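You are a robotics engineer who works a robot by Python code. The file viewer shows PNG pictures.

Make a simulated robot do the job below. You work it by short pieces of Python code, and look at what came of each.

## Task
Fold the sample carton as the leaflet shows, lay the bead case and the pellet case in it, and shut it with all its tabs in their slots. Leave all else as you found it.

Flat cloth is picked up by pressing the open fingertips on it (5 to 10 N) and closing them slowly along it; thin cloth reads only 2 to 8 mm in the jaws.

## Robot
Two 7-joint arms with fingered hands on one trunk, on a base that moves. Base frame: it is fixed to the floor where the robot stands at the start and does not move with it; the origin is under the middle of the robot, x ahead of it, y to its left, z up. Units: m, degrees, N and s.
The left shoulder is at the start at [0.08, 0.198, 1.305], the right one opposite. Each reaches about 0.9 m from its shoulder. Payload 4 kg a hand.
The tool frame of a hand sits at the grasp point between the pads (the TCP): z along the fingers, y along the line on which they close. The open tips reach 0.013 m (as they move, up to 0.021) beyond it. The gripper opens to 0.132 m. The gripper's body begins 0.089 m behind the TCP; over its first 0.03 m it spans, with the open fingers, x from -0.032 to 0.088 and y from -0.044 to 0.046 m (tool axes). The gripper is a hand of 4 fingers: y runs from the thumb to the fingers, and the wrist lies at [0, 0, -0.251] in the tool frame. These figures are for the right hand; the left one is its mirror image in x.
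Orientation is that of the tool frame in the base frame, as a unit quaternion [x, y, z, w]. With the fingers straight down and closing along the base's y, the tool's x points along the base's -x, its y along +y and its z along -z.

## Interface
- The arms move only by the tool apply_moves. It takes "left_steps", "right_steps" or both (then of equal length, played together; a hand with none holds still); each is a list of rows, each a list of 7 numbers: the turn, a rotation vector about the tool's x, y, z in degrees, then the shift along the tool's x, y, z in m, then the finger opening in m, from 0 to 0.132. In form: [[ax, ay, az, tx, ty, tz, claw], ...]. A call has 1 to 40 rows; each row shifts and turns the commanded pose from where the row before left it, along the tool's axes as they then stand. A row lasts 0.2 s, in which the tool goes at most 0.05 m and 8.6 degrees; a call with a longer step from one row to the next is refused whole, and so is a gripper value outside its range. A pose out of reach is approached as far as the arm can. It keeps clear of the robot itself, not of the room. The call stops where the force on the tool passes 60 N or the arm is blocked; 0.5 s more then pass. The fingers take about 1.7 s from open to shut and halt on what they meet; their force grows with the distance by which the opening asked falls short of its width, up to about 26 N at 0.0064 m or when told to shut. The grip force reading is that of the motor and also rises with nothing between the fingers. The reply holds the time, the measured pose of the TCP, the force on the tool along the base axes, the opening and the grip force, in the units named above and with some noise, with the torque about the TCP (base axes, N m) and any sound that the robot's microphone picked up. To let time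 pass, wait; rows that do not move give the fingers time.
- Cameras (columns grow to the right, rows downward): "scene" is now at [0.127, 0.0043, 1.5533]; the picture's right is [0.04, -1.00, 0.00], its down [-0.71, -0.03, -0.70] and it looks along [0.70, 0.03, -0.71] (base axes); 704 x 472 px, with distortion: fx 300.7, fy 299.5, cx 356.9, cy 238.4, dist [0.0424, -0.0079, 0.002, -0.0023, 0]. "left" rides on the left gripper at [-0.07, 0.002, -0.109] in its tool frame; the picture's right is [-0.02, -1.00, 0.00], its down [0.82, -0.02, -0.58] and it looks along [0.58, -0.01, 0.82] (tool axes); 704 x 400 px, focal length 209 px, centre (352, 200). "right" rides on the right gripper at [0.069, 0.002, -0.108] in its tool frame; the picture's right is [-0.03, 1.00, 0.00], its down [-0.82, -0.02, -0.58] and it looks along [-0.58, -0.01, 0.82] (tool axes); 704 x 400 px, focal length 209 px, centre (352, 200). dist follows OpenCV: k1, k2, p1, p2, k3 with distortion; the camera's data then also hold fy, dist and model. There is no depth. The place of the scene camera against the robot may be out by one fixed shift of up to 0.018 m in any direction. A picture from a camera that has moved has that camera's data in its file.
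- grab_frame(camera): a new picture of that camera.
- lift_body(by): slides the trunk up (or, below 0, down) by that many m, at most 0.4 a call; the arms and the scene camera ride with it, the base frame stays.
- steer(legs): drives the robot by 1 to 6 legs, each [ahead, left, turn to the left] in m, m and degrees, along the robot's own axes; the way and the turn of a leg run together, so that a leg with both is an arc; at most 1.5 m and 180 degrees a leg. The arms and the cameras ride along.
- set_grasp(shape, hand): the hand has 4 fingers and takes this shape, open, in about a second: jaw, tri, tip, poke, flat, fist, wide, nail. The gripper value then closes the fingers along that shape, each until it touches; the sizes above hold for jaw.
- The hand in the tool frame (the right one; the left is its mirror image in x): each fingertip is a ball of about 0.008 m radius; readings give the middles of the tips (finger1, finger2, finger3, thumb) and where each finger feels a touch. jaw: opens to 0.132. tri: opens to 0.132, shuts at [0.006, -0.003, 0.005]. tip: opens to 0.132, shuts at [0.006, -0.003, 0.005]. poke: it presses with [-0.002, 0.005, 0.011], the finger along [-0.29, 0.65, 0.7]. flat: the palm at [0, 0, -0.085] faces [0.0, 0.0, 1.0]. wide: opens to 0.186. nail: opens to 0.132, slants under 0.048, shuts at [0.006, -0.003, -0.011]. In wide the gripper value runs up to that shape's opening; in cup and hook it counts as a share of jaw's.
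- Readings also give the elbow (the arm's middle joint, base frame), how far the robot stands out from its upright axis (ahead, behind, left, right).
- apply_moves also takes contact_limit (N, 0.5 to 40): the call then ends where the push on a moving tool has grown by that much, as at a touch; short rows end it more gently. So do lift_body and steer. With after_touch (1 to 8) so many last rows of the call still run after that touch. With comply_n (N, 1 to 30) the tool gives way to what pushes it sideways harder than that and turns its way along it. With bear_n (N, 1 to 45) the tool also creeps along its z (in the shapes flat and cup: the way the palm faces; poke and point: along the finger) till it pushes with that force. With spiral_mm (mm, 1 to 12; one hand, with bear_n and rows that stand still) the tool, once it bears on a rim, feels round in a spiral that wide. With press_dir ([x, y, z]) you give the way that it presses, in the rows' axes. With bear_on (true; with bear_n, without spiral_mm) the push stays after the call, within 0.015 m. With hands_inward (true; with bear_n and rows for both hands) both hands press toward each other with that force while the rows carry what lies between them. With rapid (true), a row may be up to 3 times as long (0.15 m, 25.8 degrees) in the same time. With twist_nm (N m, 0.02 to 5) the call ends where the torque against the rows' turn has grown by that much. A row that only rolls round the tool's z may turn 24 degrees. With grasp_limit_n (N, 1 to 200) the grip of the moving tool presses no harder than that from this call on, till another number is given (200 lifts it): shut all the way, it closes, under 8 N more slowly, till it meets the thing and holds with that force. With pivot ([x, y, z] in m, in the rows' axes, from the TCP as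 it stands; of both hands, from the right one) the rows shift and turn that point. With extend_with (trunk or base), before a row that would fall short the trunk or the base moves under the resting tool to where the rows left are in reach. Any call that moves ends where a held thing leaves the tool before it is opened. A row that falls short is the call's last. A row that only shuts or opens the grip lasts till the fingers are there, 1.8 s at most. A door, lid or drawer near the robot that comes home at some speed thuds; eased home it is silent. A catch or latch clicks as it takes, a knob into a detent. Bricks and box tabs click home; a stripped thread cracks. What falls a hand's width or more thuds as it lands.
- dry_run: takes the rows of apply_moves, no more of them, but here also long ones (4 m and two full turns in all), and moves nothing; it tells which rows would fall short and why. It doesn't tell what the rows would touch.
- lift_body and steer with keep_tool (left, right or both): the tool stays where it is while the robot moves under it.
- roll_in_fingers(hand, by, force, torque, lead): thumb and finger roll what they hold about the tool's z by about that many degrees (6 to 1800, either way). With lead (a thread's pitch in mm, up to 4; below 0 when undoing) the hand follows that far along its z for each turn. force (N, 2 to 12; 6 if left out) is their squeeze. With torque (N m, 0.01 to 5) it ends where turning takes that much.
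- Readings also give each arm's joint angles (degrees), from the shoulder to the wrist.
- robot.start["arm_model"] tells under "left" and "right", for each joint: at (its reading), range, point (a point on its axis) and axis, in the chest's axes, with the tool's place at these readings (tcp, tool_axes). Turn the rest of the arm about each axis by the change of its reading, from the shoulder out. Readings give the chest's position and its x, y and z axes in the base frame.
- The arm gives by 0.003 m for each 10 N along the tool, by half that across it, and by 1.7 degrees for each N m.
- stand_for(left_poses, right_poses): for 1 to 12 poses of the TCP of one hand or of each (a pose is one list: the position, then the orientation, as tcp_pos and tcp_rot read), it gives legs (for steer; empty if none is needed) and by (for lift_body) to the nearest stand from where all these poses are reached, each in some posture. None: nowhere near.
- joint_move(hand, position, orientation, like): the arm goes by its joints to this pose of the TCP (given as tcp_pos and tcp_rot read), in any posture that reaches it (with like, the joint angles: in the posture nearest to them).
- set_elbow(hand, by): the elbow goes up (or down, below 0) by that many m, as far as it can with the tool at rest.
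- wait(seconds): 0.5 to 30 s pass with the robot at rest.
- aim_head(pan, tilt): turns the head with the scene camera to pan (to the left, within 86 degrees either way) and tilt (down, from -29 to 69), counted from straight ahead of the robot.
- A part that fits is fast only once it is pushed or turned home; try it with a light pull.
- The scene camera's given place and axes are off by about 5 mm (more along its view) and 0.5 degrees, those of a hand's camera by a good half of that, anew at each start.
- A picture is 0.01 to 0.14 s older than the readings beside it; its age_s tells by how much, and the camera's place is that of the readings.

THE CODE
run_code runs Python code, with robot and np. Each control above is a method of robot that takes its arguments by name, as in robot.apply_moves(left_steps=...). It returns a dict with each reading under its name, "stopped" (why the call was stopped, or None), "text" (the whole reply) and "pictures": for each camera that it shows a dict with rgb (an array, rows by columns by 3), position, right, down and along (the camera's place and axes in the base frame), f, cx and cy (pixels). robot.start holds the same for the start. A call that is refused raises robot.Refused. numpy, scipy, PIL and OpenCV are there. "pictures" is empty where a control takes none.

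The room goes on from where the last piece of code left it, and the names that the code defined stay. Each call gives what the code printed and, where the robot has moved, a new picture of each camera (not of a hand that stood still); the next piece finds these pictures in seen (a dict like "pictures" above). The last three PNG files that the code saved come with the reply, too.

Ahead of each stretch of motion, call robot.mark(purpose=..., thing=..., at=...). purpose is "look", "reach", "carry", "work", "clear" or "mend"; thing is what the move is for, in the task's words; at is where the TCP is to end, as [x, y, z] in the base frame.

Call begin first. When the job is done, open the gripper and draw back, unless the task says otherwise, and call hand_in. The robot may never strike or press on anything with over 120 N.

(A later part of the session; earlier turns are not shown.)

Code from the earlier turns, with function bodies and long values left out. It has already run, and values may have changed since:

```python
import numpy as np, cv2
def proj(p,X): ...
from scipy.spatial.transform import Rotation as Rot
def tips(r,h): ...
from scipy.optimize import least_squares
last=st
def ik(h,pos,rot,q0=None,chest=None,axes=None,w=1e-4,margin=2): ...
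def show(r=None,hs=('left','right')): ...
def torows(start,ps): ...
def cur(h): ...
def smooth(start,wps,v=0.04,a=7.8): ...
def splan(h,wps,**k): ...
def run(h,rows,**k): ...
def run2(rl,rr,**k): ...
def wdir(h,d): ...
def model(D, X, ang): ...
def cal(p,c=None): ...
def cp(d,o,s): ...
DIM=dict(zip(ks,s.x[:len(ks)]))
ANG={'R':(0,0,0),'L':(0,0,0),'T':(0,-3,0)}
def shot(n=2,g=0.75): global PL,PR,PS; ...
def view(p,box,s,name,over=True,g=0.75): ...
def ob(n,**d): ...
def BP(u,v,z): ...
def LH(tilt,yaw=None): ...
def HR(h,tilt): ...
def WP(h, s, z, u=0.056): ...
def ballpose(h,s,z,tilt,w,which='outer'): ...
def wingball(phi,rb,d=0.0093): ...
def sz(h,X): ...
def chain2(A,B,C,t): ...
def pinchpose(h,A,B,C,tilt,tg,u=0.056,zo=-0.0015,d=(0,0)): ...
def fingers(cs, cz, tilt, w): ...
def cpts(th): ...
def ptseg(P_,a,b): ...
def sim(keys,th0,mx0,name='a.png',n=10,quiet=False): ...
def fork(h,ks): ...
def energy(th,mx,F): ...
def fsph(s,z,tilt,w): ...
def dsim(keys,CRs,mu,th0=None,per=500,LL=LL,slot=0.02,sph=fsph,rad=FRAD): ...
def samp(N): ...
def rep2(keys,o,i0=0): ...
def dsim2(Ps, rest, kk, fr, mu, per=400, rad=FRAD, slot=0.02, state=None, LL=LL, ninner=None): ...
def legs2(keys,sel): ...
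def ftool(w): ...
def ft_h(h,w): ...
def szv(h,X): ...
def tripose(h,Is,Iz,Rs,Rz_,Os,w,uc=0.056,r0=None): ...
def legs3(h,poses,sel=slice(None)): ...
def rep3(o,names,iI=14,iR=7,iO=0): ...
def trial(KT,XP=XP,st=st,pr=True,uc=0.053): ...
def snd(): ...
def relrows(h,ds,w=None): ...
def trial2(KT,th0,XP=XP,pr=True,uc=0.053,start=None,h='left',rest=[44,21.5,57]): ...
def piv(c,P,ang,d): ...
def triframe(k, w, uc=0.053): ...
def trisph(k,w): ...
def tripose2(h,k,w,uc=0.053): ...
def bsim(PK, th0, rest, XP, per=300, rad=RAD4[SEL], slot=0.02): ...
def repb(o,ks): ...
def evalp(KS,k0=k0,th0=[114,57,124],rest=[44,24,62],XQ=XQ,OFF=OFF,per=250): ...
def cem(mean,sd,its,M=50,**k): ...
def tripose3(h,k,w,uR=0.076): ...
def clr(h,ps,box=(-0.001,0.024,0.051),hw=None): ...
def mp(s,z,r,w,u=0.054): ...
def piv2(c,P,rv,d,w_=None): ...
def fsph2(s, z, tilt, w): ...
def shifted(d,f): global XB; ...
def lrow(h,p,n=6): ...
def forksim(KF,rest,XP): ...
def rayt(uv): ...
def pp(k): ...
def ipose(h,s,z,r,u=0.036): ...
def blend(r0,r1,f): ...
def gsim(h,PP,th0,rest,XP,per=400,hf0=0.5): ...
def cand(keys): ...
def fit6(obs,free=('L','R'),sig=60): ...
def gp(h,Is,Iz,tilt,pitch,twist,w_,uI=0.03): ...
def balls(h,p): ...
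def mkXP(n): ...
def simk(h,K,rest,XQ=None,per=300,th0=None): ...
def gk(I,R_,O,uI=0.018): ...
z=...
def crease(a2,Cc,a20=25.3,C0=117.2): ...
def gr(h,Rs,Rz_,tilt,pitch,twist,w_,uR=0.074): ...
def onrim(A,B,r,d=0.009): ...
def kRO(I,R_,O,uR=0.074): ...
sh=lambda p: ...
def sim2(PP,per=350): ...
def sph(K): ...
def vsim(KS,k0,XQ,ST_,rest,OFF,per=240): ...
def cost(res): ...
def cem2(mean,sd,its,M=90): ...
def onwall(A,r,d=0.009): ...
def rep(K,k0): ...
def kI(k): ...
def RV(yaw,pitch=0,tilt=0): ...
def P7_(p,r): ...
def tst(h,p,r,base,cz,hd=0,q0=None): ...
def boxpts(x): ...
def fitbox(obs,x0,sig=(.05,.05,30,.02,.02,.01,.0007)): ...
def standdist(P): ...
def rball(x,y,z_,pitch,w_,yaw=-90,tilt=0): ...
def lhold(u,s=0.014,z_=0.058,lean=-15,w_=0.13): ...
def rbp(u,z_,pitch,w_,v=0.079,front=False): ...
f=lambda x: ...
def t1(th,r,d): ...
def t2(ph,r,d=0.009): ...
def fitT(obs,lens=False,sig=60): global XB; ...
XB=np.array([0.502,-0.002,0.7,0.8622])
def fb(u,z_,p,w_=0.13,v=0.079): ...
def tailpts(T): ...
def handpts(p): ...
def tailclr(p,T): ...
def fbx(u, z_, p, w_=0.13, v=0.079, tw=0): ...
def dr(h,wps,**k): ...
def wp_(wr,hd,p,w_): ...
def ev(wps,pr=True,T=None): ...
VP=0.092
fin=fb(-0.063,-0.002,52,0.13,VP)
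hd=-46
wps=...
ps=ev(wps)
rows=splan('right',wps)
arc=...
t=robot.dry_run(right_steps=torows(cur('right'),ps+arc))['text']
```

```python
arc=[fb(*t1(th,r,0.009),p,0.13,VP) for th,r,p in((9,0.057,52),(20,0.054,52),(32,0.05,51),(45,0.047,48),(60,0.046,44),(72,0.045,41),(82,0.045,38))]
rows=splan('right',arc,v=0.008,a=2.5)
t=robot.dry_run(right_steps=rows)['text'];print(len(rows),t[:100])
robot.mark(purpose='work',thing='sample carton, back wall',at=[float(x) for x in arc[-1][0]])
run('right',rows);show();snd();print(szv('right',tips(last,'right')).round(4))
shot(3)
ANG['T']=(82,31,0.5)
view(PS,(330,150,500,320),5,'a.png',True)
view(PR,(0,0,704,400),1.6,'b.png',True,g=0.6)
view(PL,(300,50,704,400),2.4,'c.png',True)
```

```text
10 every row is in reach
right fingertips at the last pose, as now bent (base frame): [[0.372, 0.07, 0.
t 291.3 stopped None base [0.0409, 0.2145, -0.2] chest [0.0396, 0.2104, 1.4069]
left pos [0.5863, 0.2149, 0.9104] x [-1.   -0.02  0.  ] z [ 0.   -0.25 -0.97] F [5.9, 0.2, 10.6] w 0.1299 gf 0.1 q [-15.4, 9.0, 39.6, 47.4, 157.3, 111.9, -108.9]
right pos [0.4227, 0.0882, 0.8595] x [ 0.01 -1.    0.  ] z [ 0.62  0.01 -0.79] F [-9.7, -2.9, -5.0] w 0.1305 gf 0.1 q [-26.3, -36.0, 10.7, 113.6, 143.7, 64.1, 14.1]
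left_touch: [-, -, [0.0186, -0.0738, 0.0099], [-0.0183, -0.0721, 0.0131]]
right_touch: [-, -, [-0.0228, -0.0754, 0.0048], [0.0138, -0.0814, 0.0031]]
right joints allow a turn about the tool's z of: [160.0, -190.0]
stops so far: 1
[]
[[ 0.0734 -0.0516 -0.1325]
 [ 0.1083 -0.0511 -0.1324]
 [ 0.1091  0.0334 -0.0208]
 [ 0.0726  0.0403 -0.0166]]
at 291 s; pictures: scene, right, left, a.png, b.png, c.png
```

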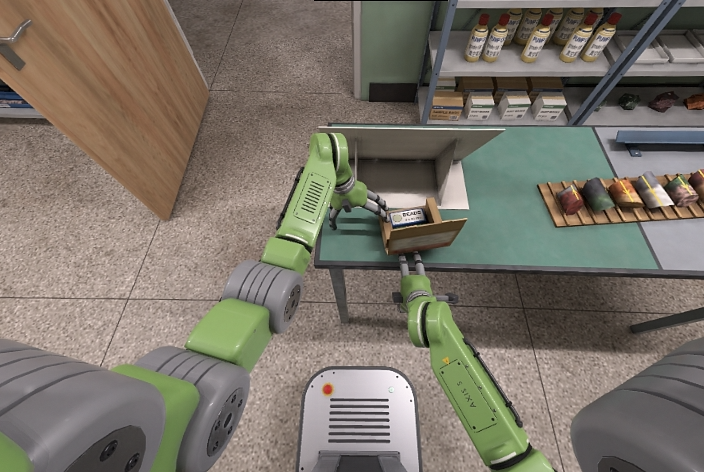

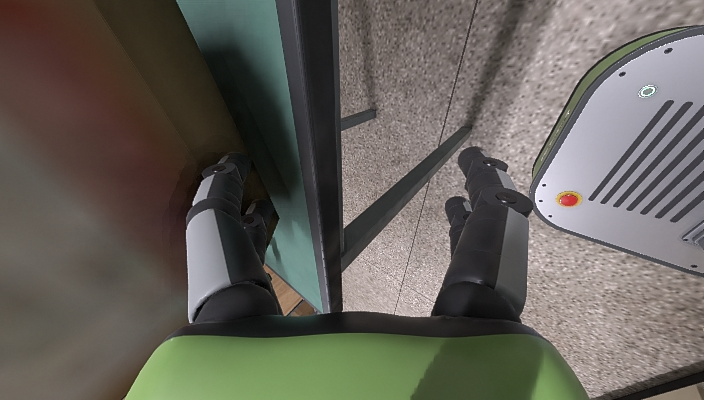

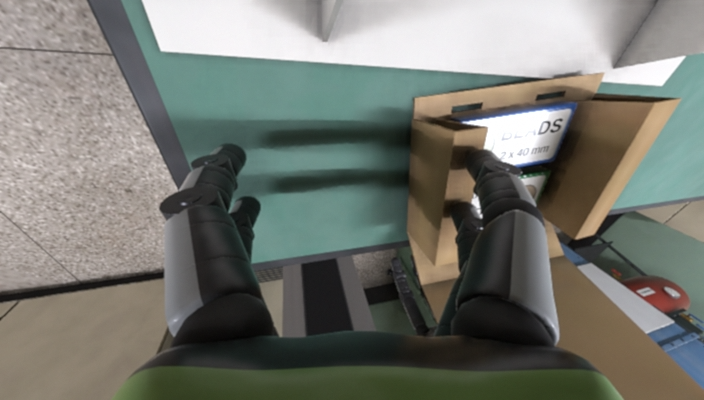

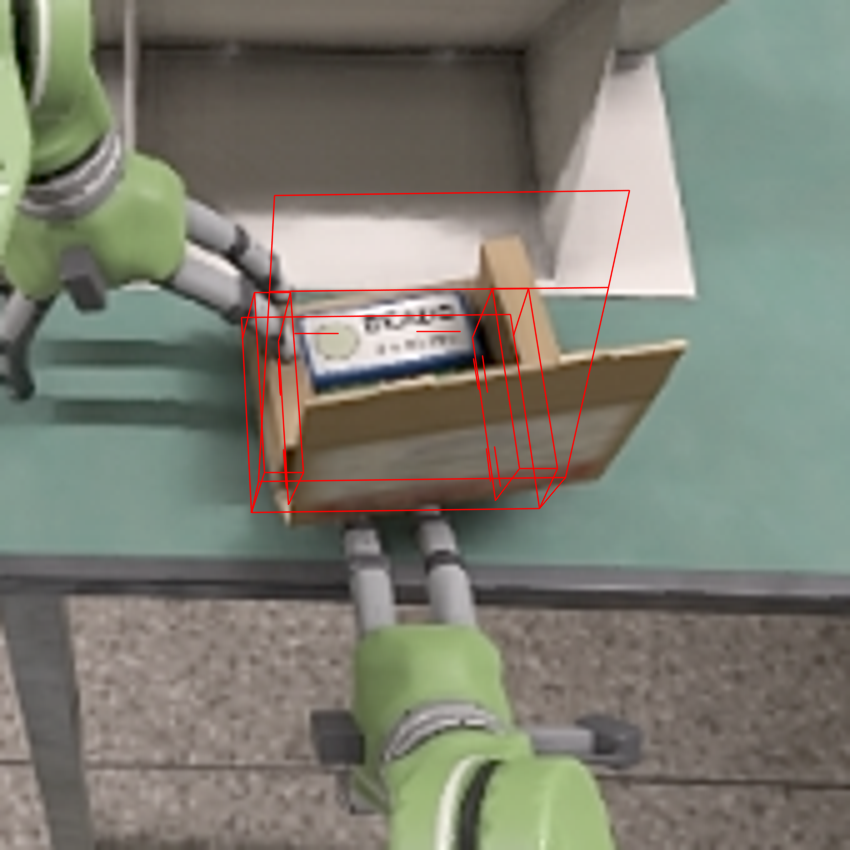

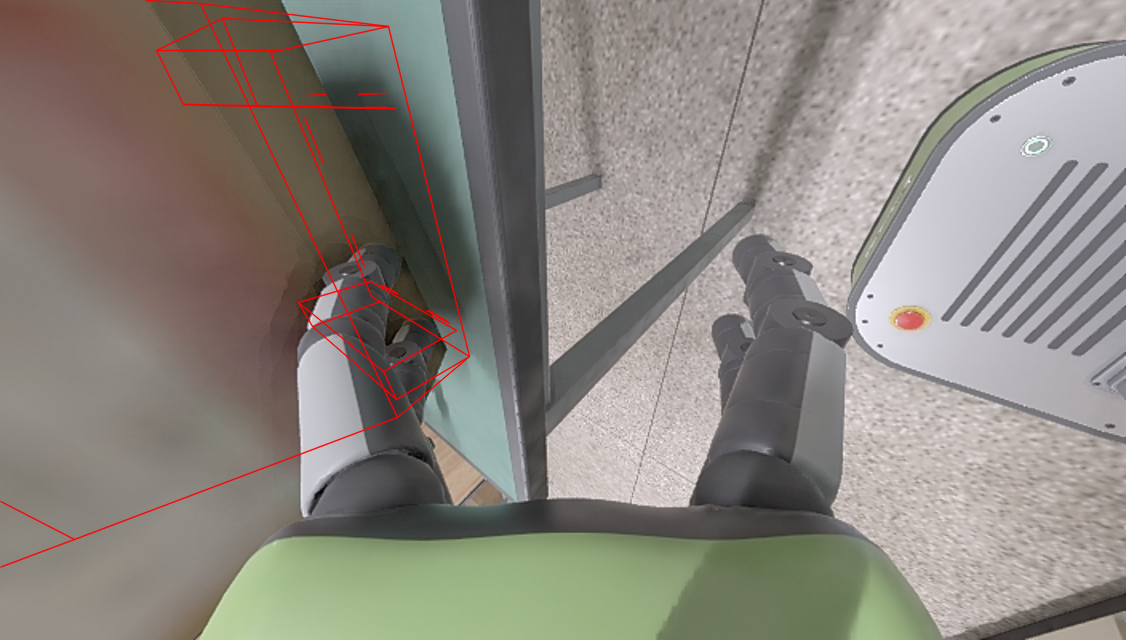

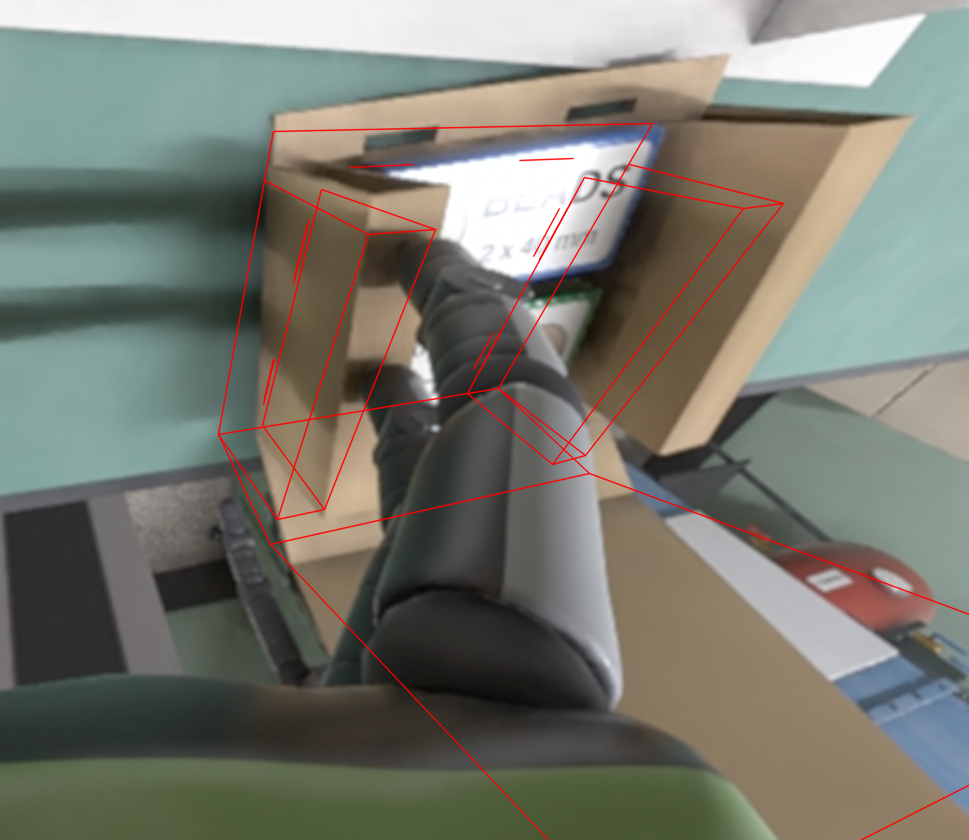

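```python
view(PS,(365,185,485,275),9,'a.png',False)
view(PR,(100,0,400,330),3,'b.png',False,g=0.45)
view(PL,(380,50,704,340),3.4,'c.png',False)
print(last['text'])
```

```text
t: 291.3
left_tcp_pos: [0.5863, 0.2149, 0.9104]
left_tcp_rot: [-0.008, 0.992, -0.126, 0.001]
left_ft_force: [5.9, 0.2, 10.6]
left_wrist_torque: [-0.81, 0.26, 0.46]
left_grip_width: 0.1299
left_grasp_force: 0.1
left_shape: jaw
left_fingertips: [[-0.0177, 0.0727, 0.0052], [0.0181, 0.0734, 0.005], [0.018, -0.0754, 0.0038], [-0.0184, -0.0732, 0.0064]]
left_touch: [-, -, [0.0186, -0.0738, 0.0099], [-0.0183, -0.0721, 0.0131]]
left_joint angles: [-15.4, 9.0, 39.6, 47.4, 157.3, 111.9, -108.9]
left_elbow: [0.2888, 0.3584, 1.1599]
right_tcp_pos: [0.4227, 0.0882, 0.8595]
right_tcp_rot: [0.674, -0.664, 0.23, -0.231]
right_ft_force: [-9.7, -2.9, -5.0]
right_wrist_torque: [0.01, -0.06, -0.02]
right_grip_width: 0.1305
right_grasp_force: 0.1
right_shape: jaw
right_fingertips: [[0.0175, 0.0734, 0.0057], [-0.0174, 0.0729, 0.0053], [-0.0177, -0.0671, 0.0074], [0.0188, -0.0745, 0.0046]]
right_touch: [-, -, [-0.0228, -0.0754, 0.0048], [0.0138, -0.0814, 0.0031]]
right_joint angles: [-26.3, -36.0, 10.7, 113.6, 143.7, 64.1, 14.1]
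right_elbow: [-0.0072, -0.0478, 1.1032]
right joints allow a turn about the tool's z of: [160.0, -190.0]
trunk travel left (down, up): [-0.814, 0.026]
robot x, y, heading: [0.0409, 0.2145, -0.2]
stands out: [0.642, 0.275, 0.28, 0.322]
chest position: [0.0396, 0.2104, 1.4069]
chest axes: [[1.0, -0.0059, -0.0006], [0.0059, 1.0, 0.0005], [0.0006, -0.0005, 1.0]]
head pan, tilt: [0.0, 62.0]
stops so far: 1
at 291 s; pictures: a.png, b.png, c.png
```

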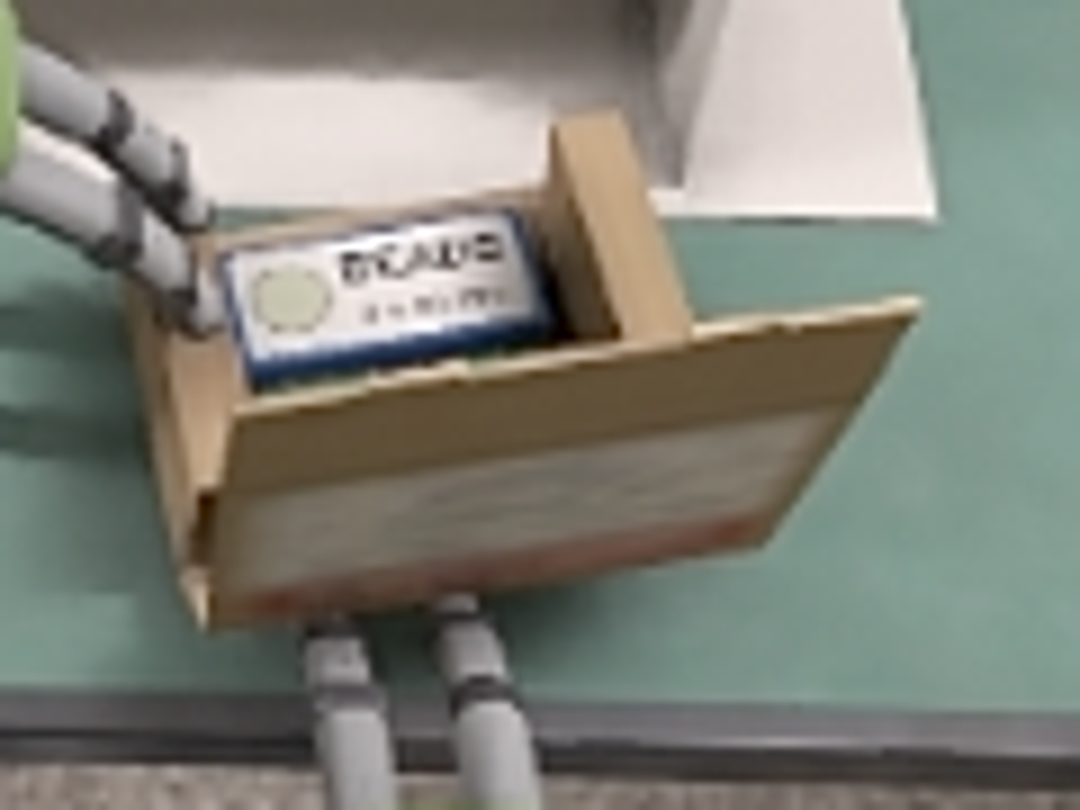

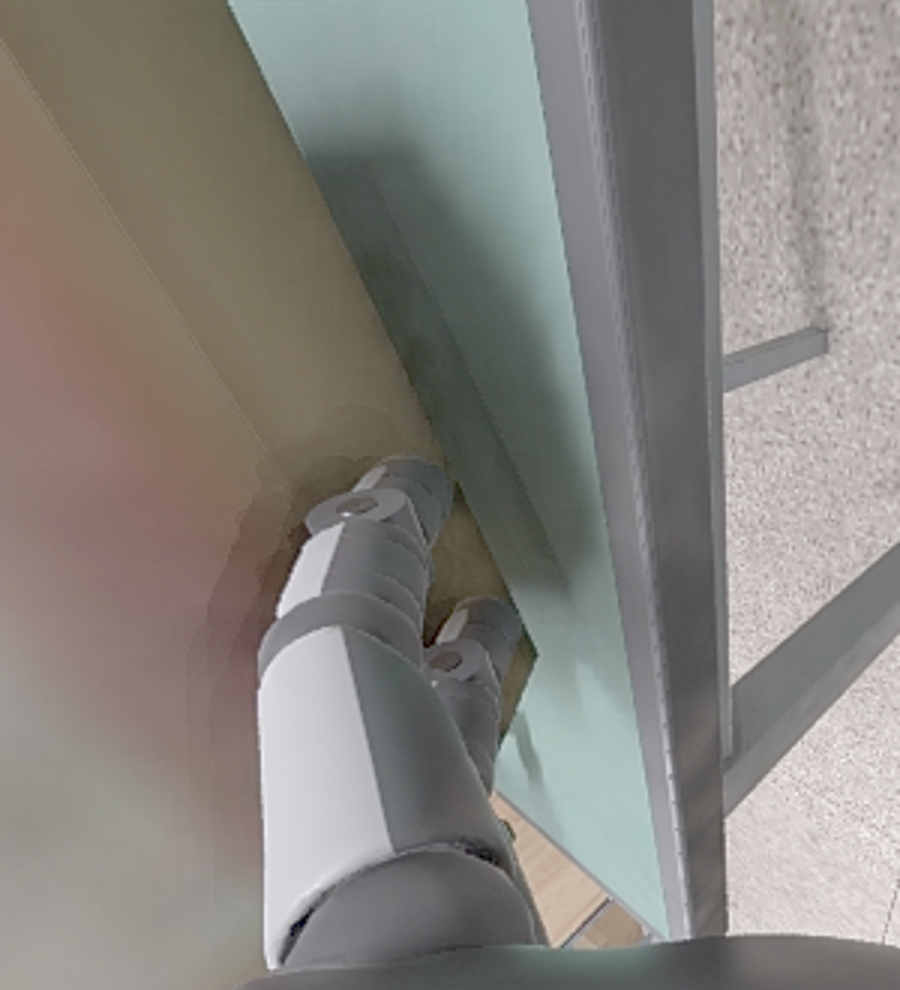

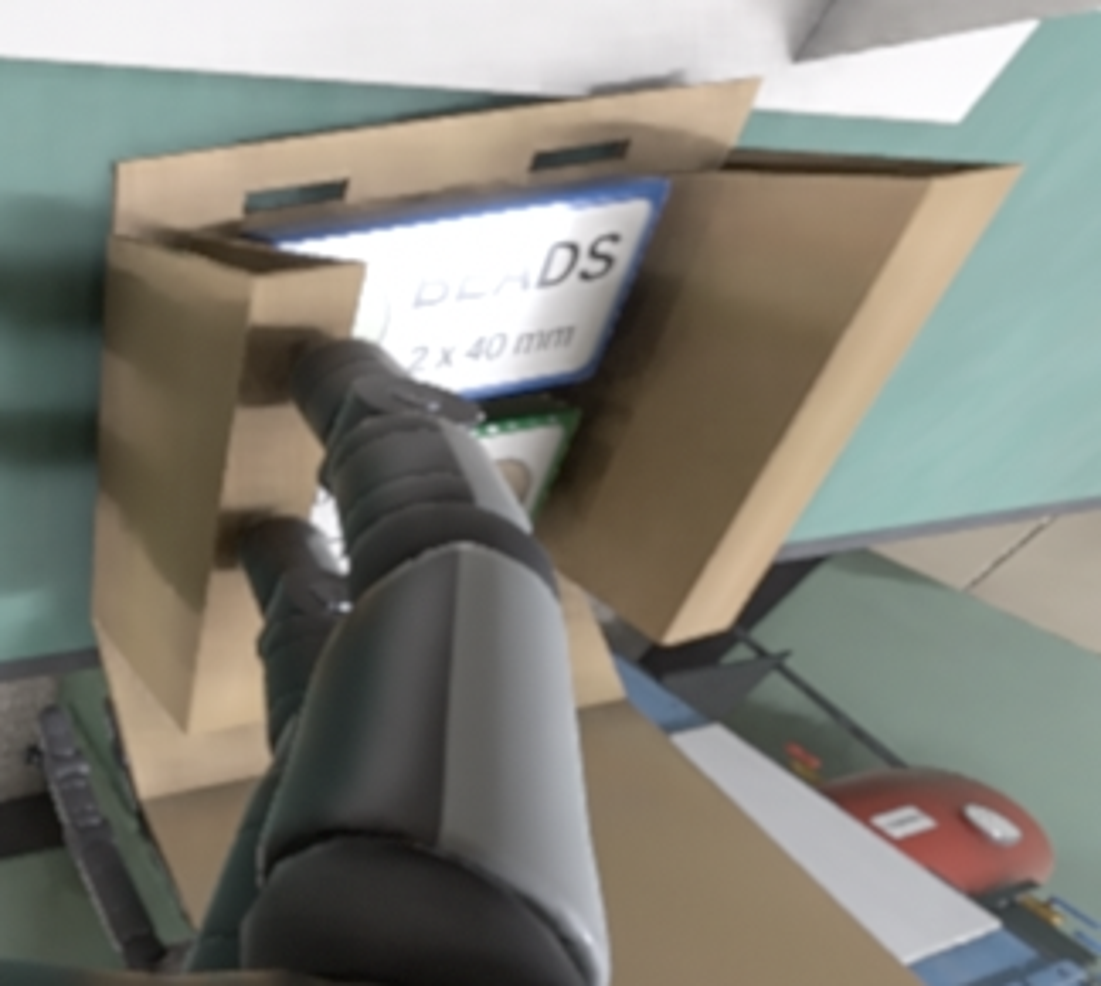

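```python
def fit6(obs,T0=None,x0=None):
    def mod(x):
        an=dict(ANG);an['T']=tuple(x[6:9]);an['L']=(x[9],180-x[9],x[9]);an['R']=(x[10],180-x[10],x[10])
        m=model(DIM,[0,0,0,0],an);Rm=Rot.from_euler('ZYX',x[3:6],degrees=True)
        return {k:x[:3]+Rm.apply(v) for k,v in m.items()},Rm
    x0=np.r_[XB[0],XB[1],XB[3],XB[2],0,0,ANG['T'] if T0 is None else T0,93,92] if x0 is None else x0
    def r(x):
        m=mod(x)[0];o_=[]
        for p,o in obs: o_+=list((proj(cal(p),np.array([m[k] for k in o]))-np.array(list(o.values()))).ravel()*(0.5 if p['cam']=='scene' else 1))
        return np.r_[o_,(x-x0)/np.r_[.05,.05,.05,30,30,30,60,60,60,4,4]]
    s=least_squares(r,x0,x_scale=np.r_[.001,.001,.001,1,1,1,3,3,3,3,3]);x=s.x
    print('pos',x[:3].round(4),'yaw,pitch,roll',x[3:6].round(1),'T',x[6:9].round(1),'walls',x[9:].round(1),'rms',np.sqrt(np.mean(s.fun**2)).round(2))
    return x,*mod(x)
oL=ob('c',bFL=(117,162),bFR=(762,77),LAf=(112,237),LBf=(250,275),LCf=(364,262),LBn=(188,733),bNL=(93,620),T1L=(142,800),T1R=(625,699),RBf=(1023,165),RCf=(932,177),RCn=(665,645),LF0=(246,202),LF1=(347,192),RF1=(532,160),RF0=(628,149))
oS=ob('a',T3R=(918,310),T3L=(235,415),T1L=(205,632),T1R=(762,547),T2L=(222,495),T2R=(855,400),RBf=(622,111),RCf=(552,120))
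oR=ob('b',bNL=(538,655))
x6,m6,R6=fit6([oL,oS,oR],(45,31,0))
for k in('bNR','bNL','bFR','bFL','T1R','T1L','T3R','T3L'): print(k,m6[k].round(4))
for h in('right','left'): print(h,R6.inv().apply(tips(last,h)-x6[:3]).round(4))
```

```text
pos [ 0.5264 -0.0142  0.8875] yaw,pitch,roll [ 7.   6.  -5.1] T [42.2 33.   2.4] walls [95.1 91.7] rms 0.7
bNR [ 0.5264 -0.0142  0.8875]
bNL [0.5058 0.142  0.8736]
bFR [0.652  0.0012 0.8741]
bFL [0.6314 0.1574 0.8603]
T1R [ 0.4903 -0.0154  0.9276]
T1L [0.4697 0.1408 0.9137]
T3R [ 0.4651 -0.004   1.0933]
T3L [0.4445 0.1522 1.0794]
right [[-0.1375  0.1103 -0.0832]
 [-0.1336  0.1448 -0.0792]
 [-0.0321  0.1249  0.0152]
 [-0.0327  0.0877  0.0188]]
left [[0.1116 0.2848 0.0367]
 [0.0762 0.2896 0.0334]
 [0.0572 0.144  0.0573]
 [0.0937 0.1416 0.0578]]
at 291 s; pictures: none, as the robot has not moved
```

```python
CMD={'right':arc[-1]}
back=[fb(*t1(th,r,0.009),p,0.13,VP) for th,r,p in((72,0.045,41),(60,0.046,44),(45,0.048,48),(35,0.051,50))]
rows=torows(CMD['right'],smooth(CMD['right'],back,0.008,2.5))
t=robot.dry_run(right_steps=rows)['text'];print(len(rows),t[:40])
robot.mark(purpose='mend',thing='sample carton, back wall',at=[float(x) for x in back[-1][0]])
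run('right',rows+z(0.13,2));CMD['right']=back[-1];show();snd();print(szv('right',tips(last,'right')).round(4),last['right_wrist_torque'],CMD['right'][0].round(4))
shot(3)
view(PS,(365,185,485,305),8,'a.png',False)
view(PR,(100,0,400,330),3,'b.png',False,g=0.45)
view(PL,(380,50,704,340),3.4,'c.png',False)
```

```text
6 every row is in reach
right fingertips a
t 293.4 stopped None base [0.041, 0.2145, -0.2] chest [0.0401, 0.2108, 1.4075]
left pos [0.585, 0.2154, 0.9063] x [-1. -0.  0.] z [-0.   -0.24 -0.97] F [0.8, -1.0, 5.8] w 0.1289 gf 0.1 q [-15.8, 8.9, 39.5, 47.2, 156.8, 111.9, -109.4]
right pos [0.4058, 0.0892, 0.8307] x [ 0.01 -1.    0.  ] z [ 0.77  0.01 -0.64] F [-0.1, 0.3, 0.5] w 0.1317 gf 0.1 q [-38.0, -36.2, 1.9, 108.0, 121.6, 46.1, 52.3]
left_mean force: [0.43, -1.58, 6.91]
left_touch: [-, -, [0.0181, -0.0697, 0.012], [-0.0182, -0.0708, 0.0118]]
right_mean force: [0.05, 0.0, -0.3]
right joints allow a turn about the tool's z of: [120.0, -230.0]
stops so far: 1
[]
[[ 0.0746 -0.0908 -0.1377]
 [ 0.1095 -0.0902 -0.1378]
 [ 0.1099  0.0236 -0.0439]
 [ 0.0742  0.0211 -0.0432]] [-0.01, 0.0, 0.01] [0.4032 0.0888 0.8307]
at 293 s; pictures: scene, right, left, a.png, b.png, c.png
```

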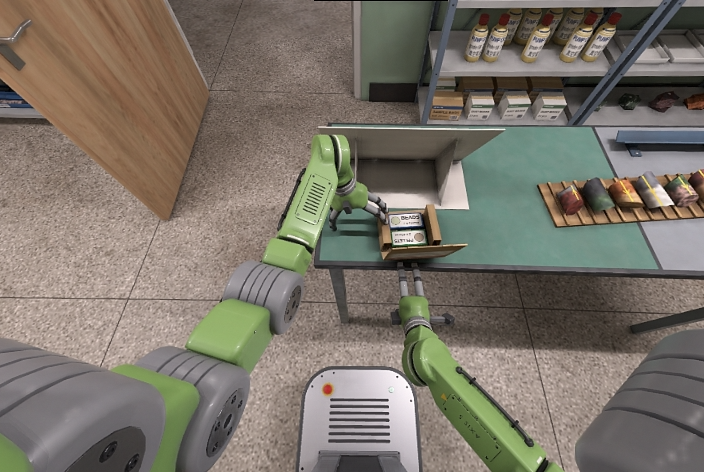

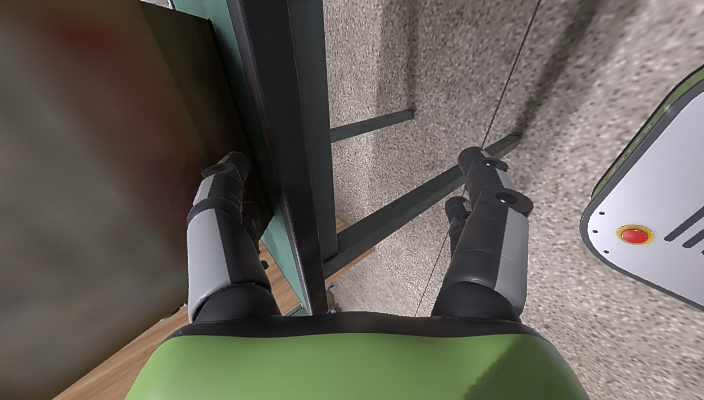

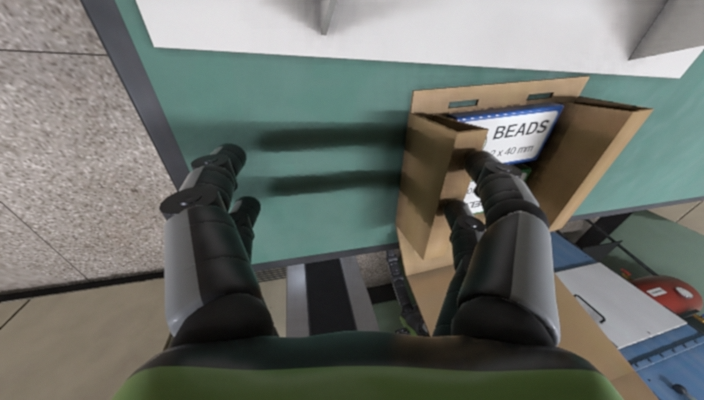

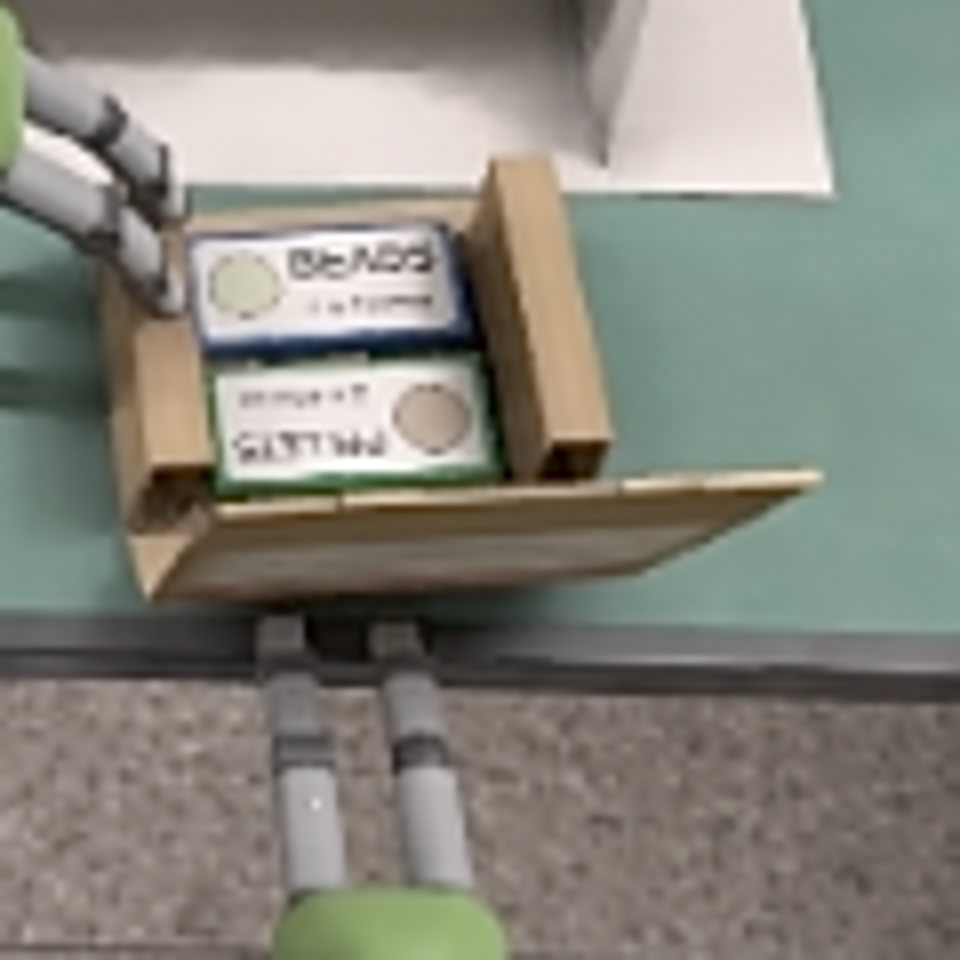

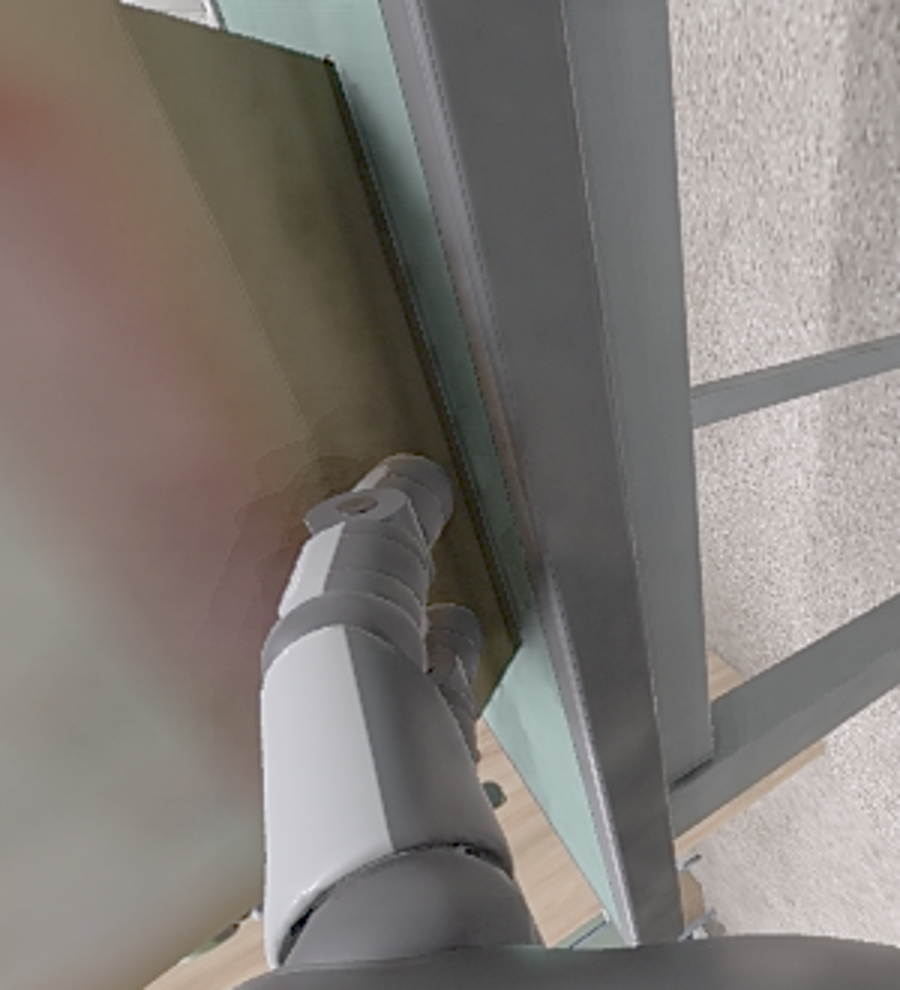

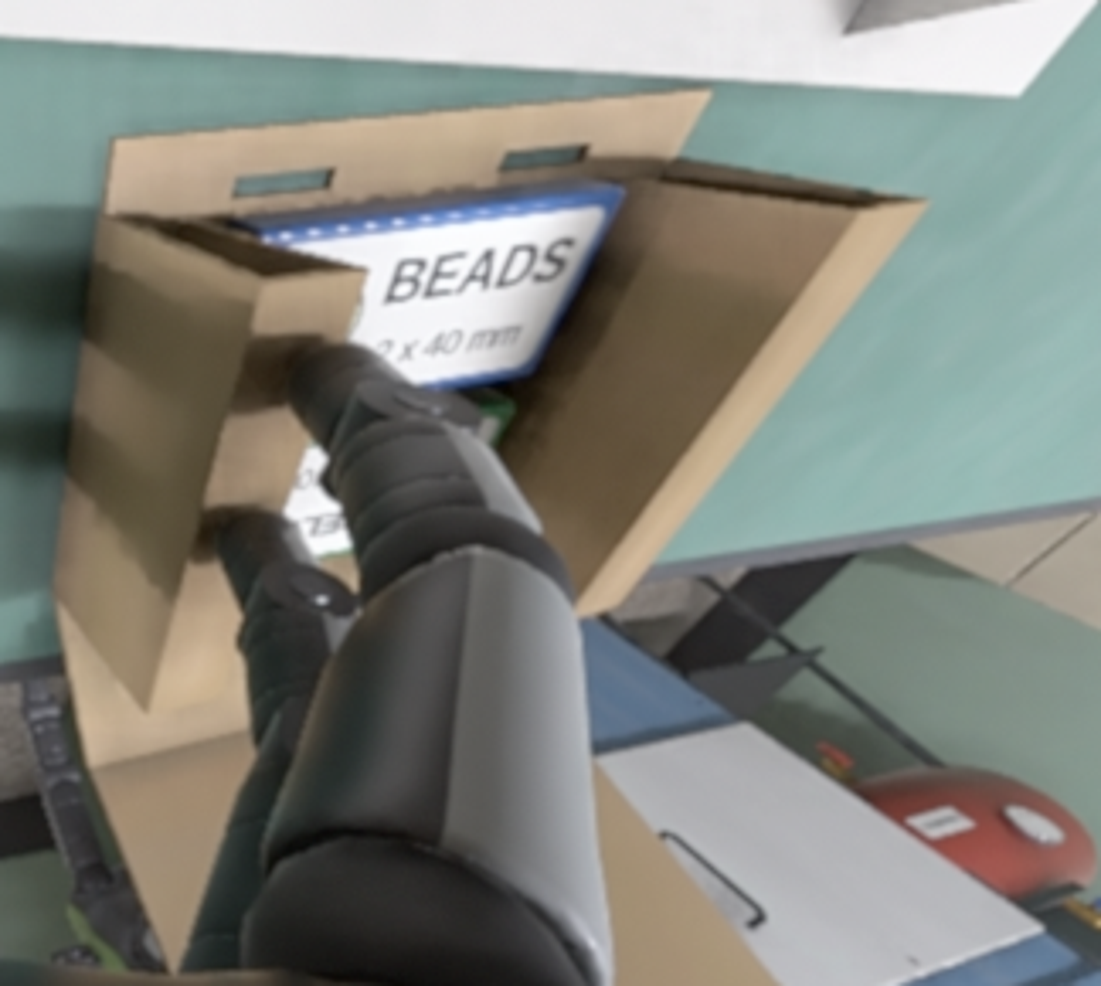

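```python
oL=ob('c',bFL=(113,138),bFR=(710,91),LAf=(105,214),LBf=(260,279),LCf=(365,268),LBn=(148,712),bNL=(55,598),T1L=(90,770),RBf=(926,200),RCf=(862,208),LF0=(236,187),LF1=(333,179),RF1=(504,160),RF0=(586,153))
oS=ob('a',T3R=(820,482),T3L=(215,515),T1L=(148,600),T1R=(640,572),RBf=(548,153),RCf=(494,158),RBn=(611,440),RCn=(548,442),LBn=(150,466),LCn=(212,466),bNL=(130,537))
oR=ob('b',bNL=(520,645),bNR=(330,62),T1R=(118,3))
x6,m6,R6=fit6([oL,oS,oR],(38,31,0))
for k in('bNR','bNL','bFR','bFL','T1R','T1L','T3R','T3L'): print(k,m6[k].round(4))
for h in('right','left'): print(h,R6.inv().apply(tips(last,h)-x6[:3]).round(4))
```

```text
pos [ 0.5146 -0.0006  0.8596] yaw,pitch,roll [ 3.  -1.   0.8] T [40.1 34.   0.3] walls [94.8 90.2] rms 0.98
bNR [ 0.5146 -0.0006  0.8596]
bNL [0.5061 0.1574 0.8617]
bFR [0.6416 0.0062 0.8617]
bFL [0.6332 0.1641 0.8638]
T1R [ 0.4728 -0.0033  0.8937]
T1L [0.4644 0.1547 0.8958]
T3R [ 0.4246 -0.008   1.0546]
T3L [0.4162 0.15   1.0567]
right [[-0.1486  0.0783 -0.0874]
 [-0.1472  0.1132 -0.0874]
 [-0.0516  0.1112  0.0249]
 [-0.0524  0.0755  0.0228]]
left [[0.1034 0.2806 0.0189]
 [0.0677 0.2832 0.0196]
 [0.0607 0.1432 0.0549]
 [0.0971 0.1398 0.0562]]
at 293 s; pictures: none, as the robot has not moved
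```

```python
ANG['T']=(40,34,0.3)
D_,X_,an_=fitT([oL,oS,oR]);XB=X_;ANG=an_
print(szv('right',tips(last,'right')).round(4));print(szv('left',tips(last,'left')).round(4))
print('corner',tailpts(ANG['T'])[1].round(4),'ball wanted',np.round(t1(ANG['T'][0],0.056,0.009),4))
VP=0.128
arc=[fb(*t1(th,r,d),p,0.13,VP) for th,r,d,p in((39,0.056,0.012,49),(46,0.055,0.008,48),(57,0.053,0.006,45),(70,0.0505,0.006,41),(80,0.0485,0.006,38),(87,0.047,0.006,36))]
ps=smooth(CMD['right'],arc,0.008,2.5);print(len(ps),[tailclr(p,ANG['T'])[0] for p in ps[:7]])
print(robot.dry_run(right_steps=torows(CMD['right'],ps))['text'][:200])
```

```text
[ 0.5139 -0.0008  2.9778] T [36.  38.   0.1] walls [95.9 91. ] [0.054 0.117 0.051] rms 1.34
[[ 0.0795 -0.0908 -0.1465]
 [ 0.1144 -0.0902 -0.1452]
 [ 0.111   0.0236 -0.0515]
 [ 0.0753  0.0211 -0.0521]]
[[-0.1224  0.0224  0.1034]
 [-0.125   0.0225  0.0676]
 [ 0.0154  0.0559  0.0603]
 [ 0.0189  0.0577  0.0966]]
corner [-0.0437  0.0318] ball wanted [-0.0506  0.0257]
11 [5, 5, 4, 2, -4, -7, -9]
every row is in reach
right fingertips at the last pose, as now bent (base frame): [[0.383, 0.102, 0.822], [0.381, 0.138, 0.822], [0.5, 0.145, 0.909], [0.502, 0.108, 0.908]]
at 293 s; pictures: scene
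```

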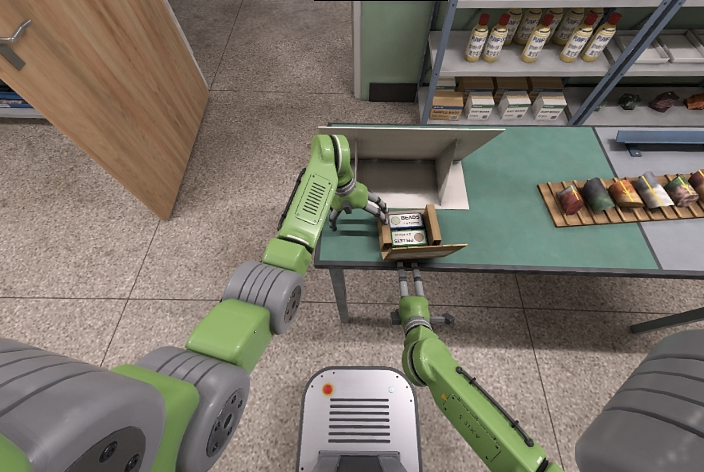

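```python
pre=fb(-0.0545,0.0235,49,0.13,VP)
ps=smooth(CMD['right'],[pre],0.014,3);rr=torows(CMD['right'],ps);n=len(rr)
rl=relrows('left',[[0,0,-0.0075/n]]*n)
robot.mark(purpose='reach',thing='sample carton, back wall',at=[float(x) for x in pre[0]])
run2(rl+z(0.13,2),rr+z(0.13,2));CMD['right']=pre;show();print(szv('right',tips(last,'right'))[2:].round(4));print(szv('left',tips(last,'left'))[2:].round(4),last['left_wrist_torque'])
shot(2);view(PL,(380,50,704,340),3,'c.png',True)
```

```text
t 295.7 stopped None base [0.041, 0.2144, -0.2] chest [0.0388, 0.2117, 1.4073]
left pos [0.5828, 0.215, 0.9028] x [-1.  0. -0.] z [ 0.   -0.26 -0.97] F [1.0, 2.0, 14.2] w 0.1297 gf 0.0 q [-15.2, 8.9, 38.8, 47.4, 158.5, 110.7, -109.6]
right pos [0.4023, 0.1222, 0.8337] x [ 0.05 -1.    0.  ] z [ 0.76  0.04 -0.65] F [-0.8, 0.1, -1.1] w 0.1313 gf 0.1 q [-46.2, -34.4, 3.1, 107.3, 119.8, 53.6, 52.7]
left_mean force: [0.29, 1.8, 14.22]
left_touch: [-, -, [0.0184, -0.0707, 0.0096], [-0.0195, -0.0718, 0.0113]]
right_mean force: [-0.08, -0.09, 0.15]
left joints allow a turn about the tool's z of: [60.0, -280.0]
right joints allow a turn about the tool's z of: [120.0, -230.0]
stops so far: 1
[[ 0.1468  0.0241 -0.0542]
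 [ 0.1105  0.0233 -0.0524]]
[[0.0173 0.0553 0.0583]
 [0.02   0.0554 0.0946]] [-1.07, 0.13, 0.0]
at 296 s; pictures: scene, right, left, c.png
```

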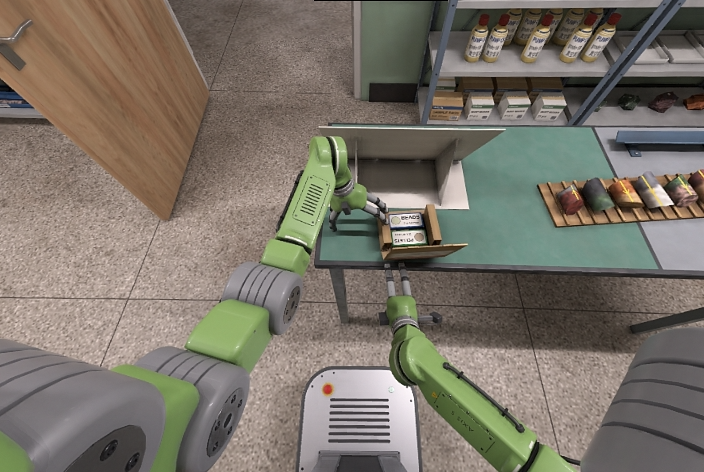

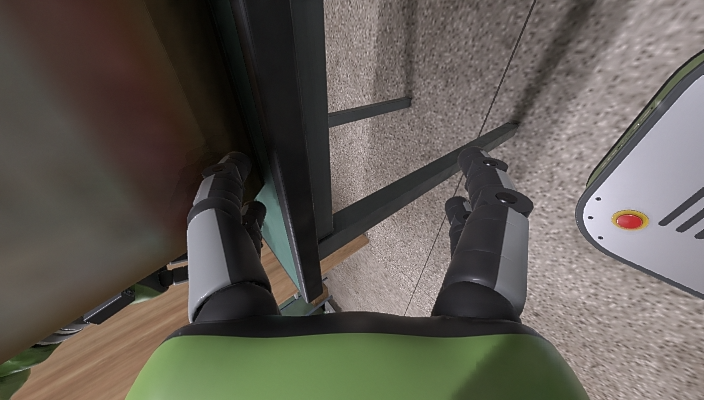

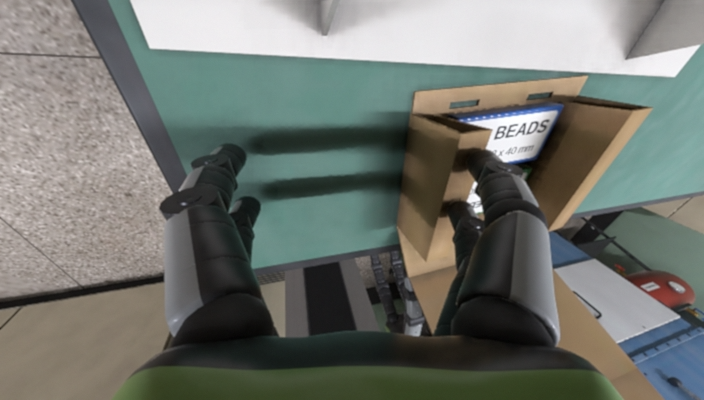

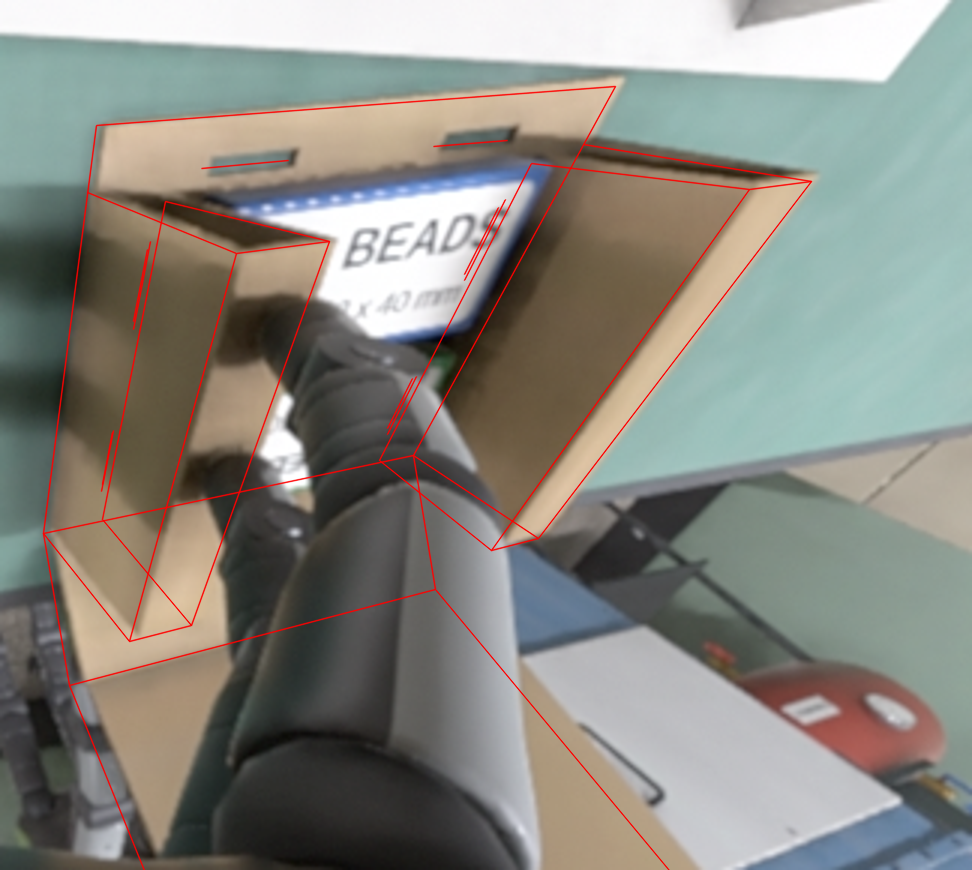

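```python
arc=[fb(*t1(th,r,d),p,0.13,VP) for th,r,d,p in((45,0.0555,0.008,48),(57,0.053,0.006,45),(69,0.0505,0.006,41.5))]
ps=smooth(CMD['right'],arc,0.005,2);rr=torows(CMD['right'],ps);n=len(rr)
rl=relrows('left',[[0,0.001,-0.003]])+z(0.13,n-1)
robot.mark(purpose='work',thing='sample carton, back wall',at=[float(x) for x in arc[-1][0]])
r=run2(rl,rr,contact_limit=13);CMD['right']=arc[-1];show();snd();print(szv('right',tips(last,'right'))[2:].round(4));print(szv('left',tips(last,'left'))[2:].round(4),last['left_wrist_torque'],last['right_wrist_torque'])
ANG['T']=(62,35,0)
shot(2);view(PS,(365,165,485,285),8,'a.png',True);view(PR,(100,0,400,330),3,'b.png',True,g=0.45);view(PL,(380,50,704,340),3,'c.png',True)
```

```text
t 297.7 stopped None base [0.0409, 0.2145, -0.2] chest [0.0376, 0.2112, 1.4081]
left pos [0.5847, 0.2157, 0.9026] x [-1.   -0.   -0.01] z [ 0.01 -0.26 -0.96] F [0.8, 0.3, 17.2] w 0.1293 gf 0.2 q [-15.0, 9.0, 38.5, 47.4, 159.1, 110.2, -109.5]
right pos [0.4225, 0.1208, 0.8597] x [ 0.05 -1.    0.  ] z [ 0.66  0.04 -0.75] F [-6.0, -0.7, -3.5] w 0.1302 gf 0.0 q [-35.3, -34.3, 9.7, 111.5, 137.2, 62.0, 24.6]
left_touch: [-, -, [0.0175, -0.0733, 0.0106], [-0.0174, -0.072, 0.0101]]
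right_touch: [-, -, [-0.0228, -0.079, 0.0119], [0.0133, -0.0798, 0.011]]
left joints allow a turn about the tool's z of: [60.0, -280.0]
right joints allow a turn about the tool's z of: [150.0, -200.0]
stops so far: 1
[]
[[ 0.1454  0.041  -0.0277]
 [ 0.1067  0.0429 -0.0272]]
[[0.0167 0.0554 0.0606]
 [0.0182 0.0543 0.0962]] [-1.24, 0.09, -0.01] [0.04, -0.06, -0.04]
at 298 s; pictures: scene, right, a.png, b.png, c.png
```

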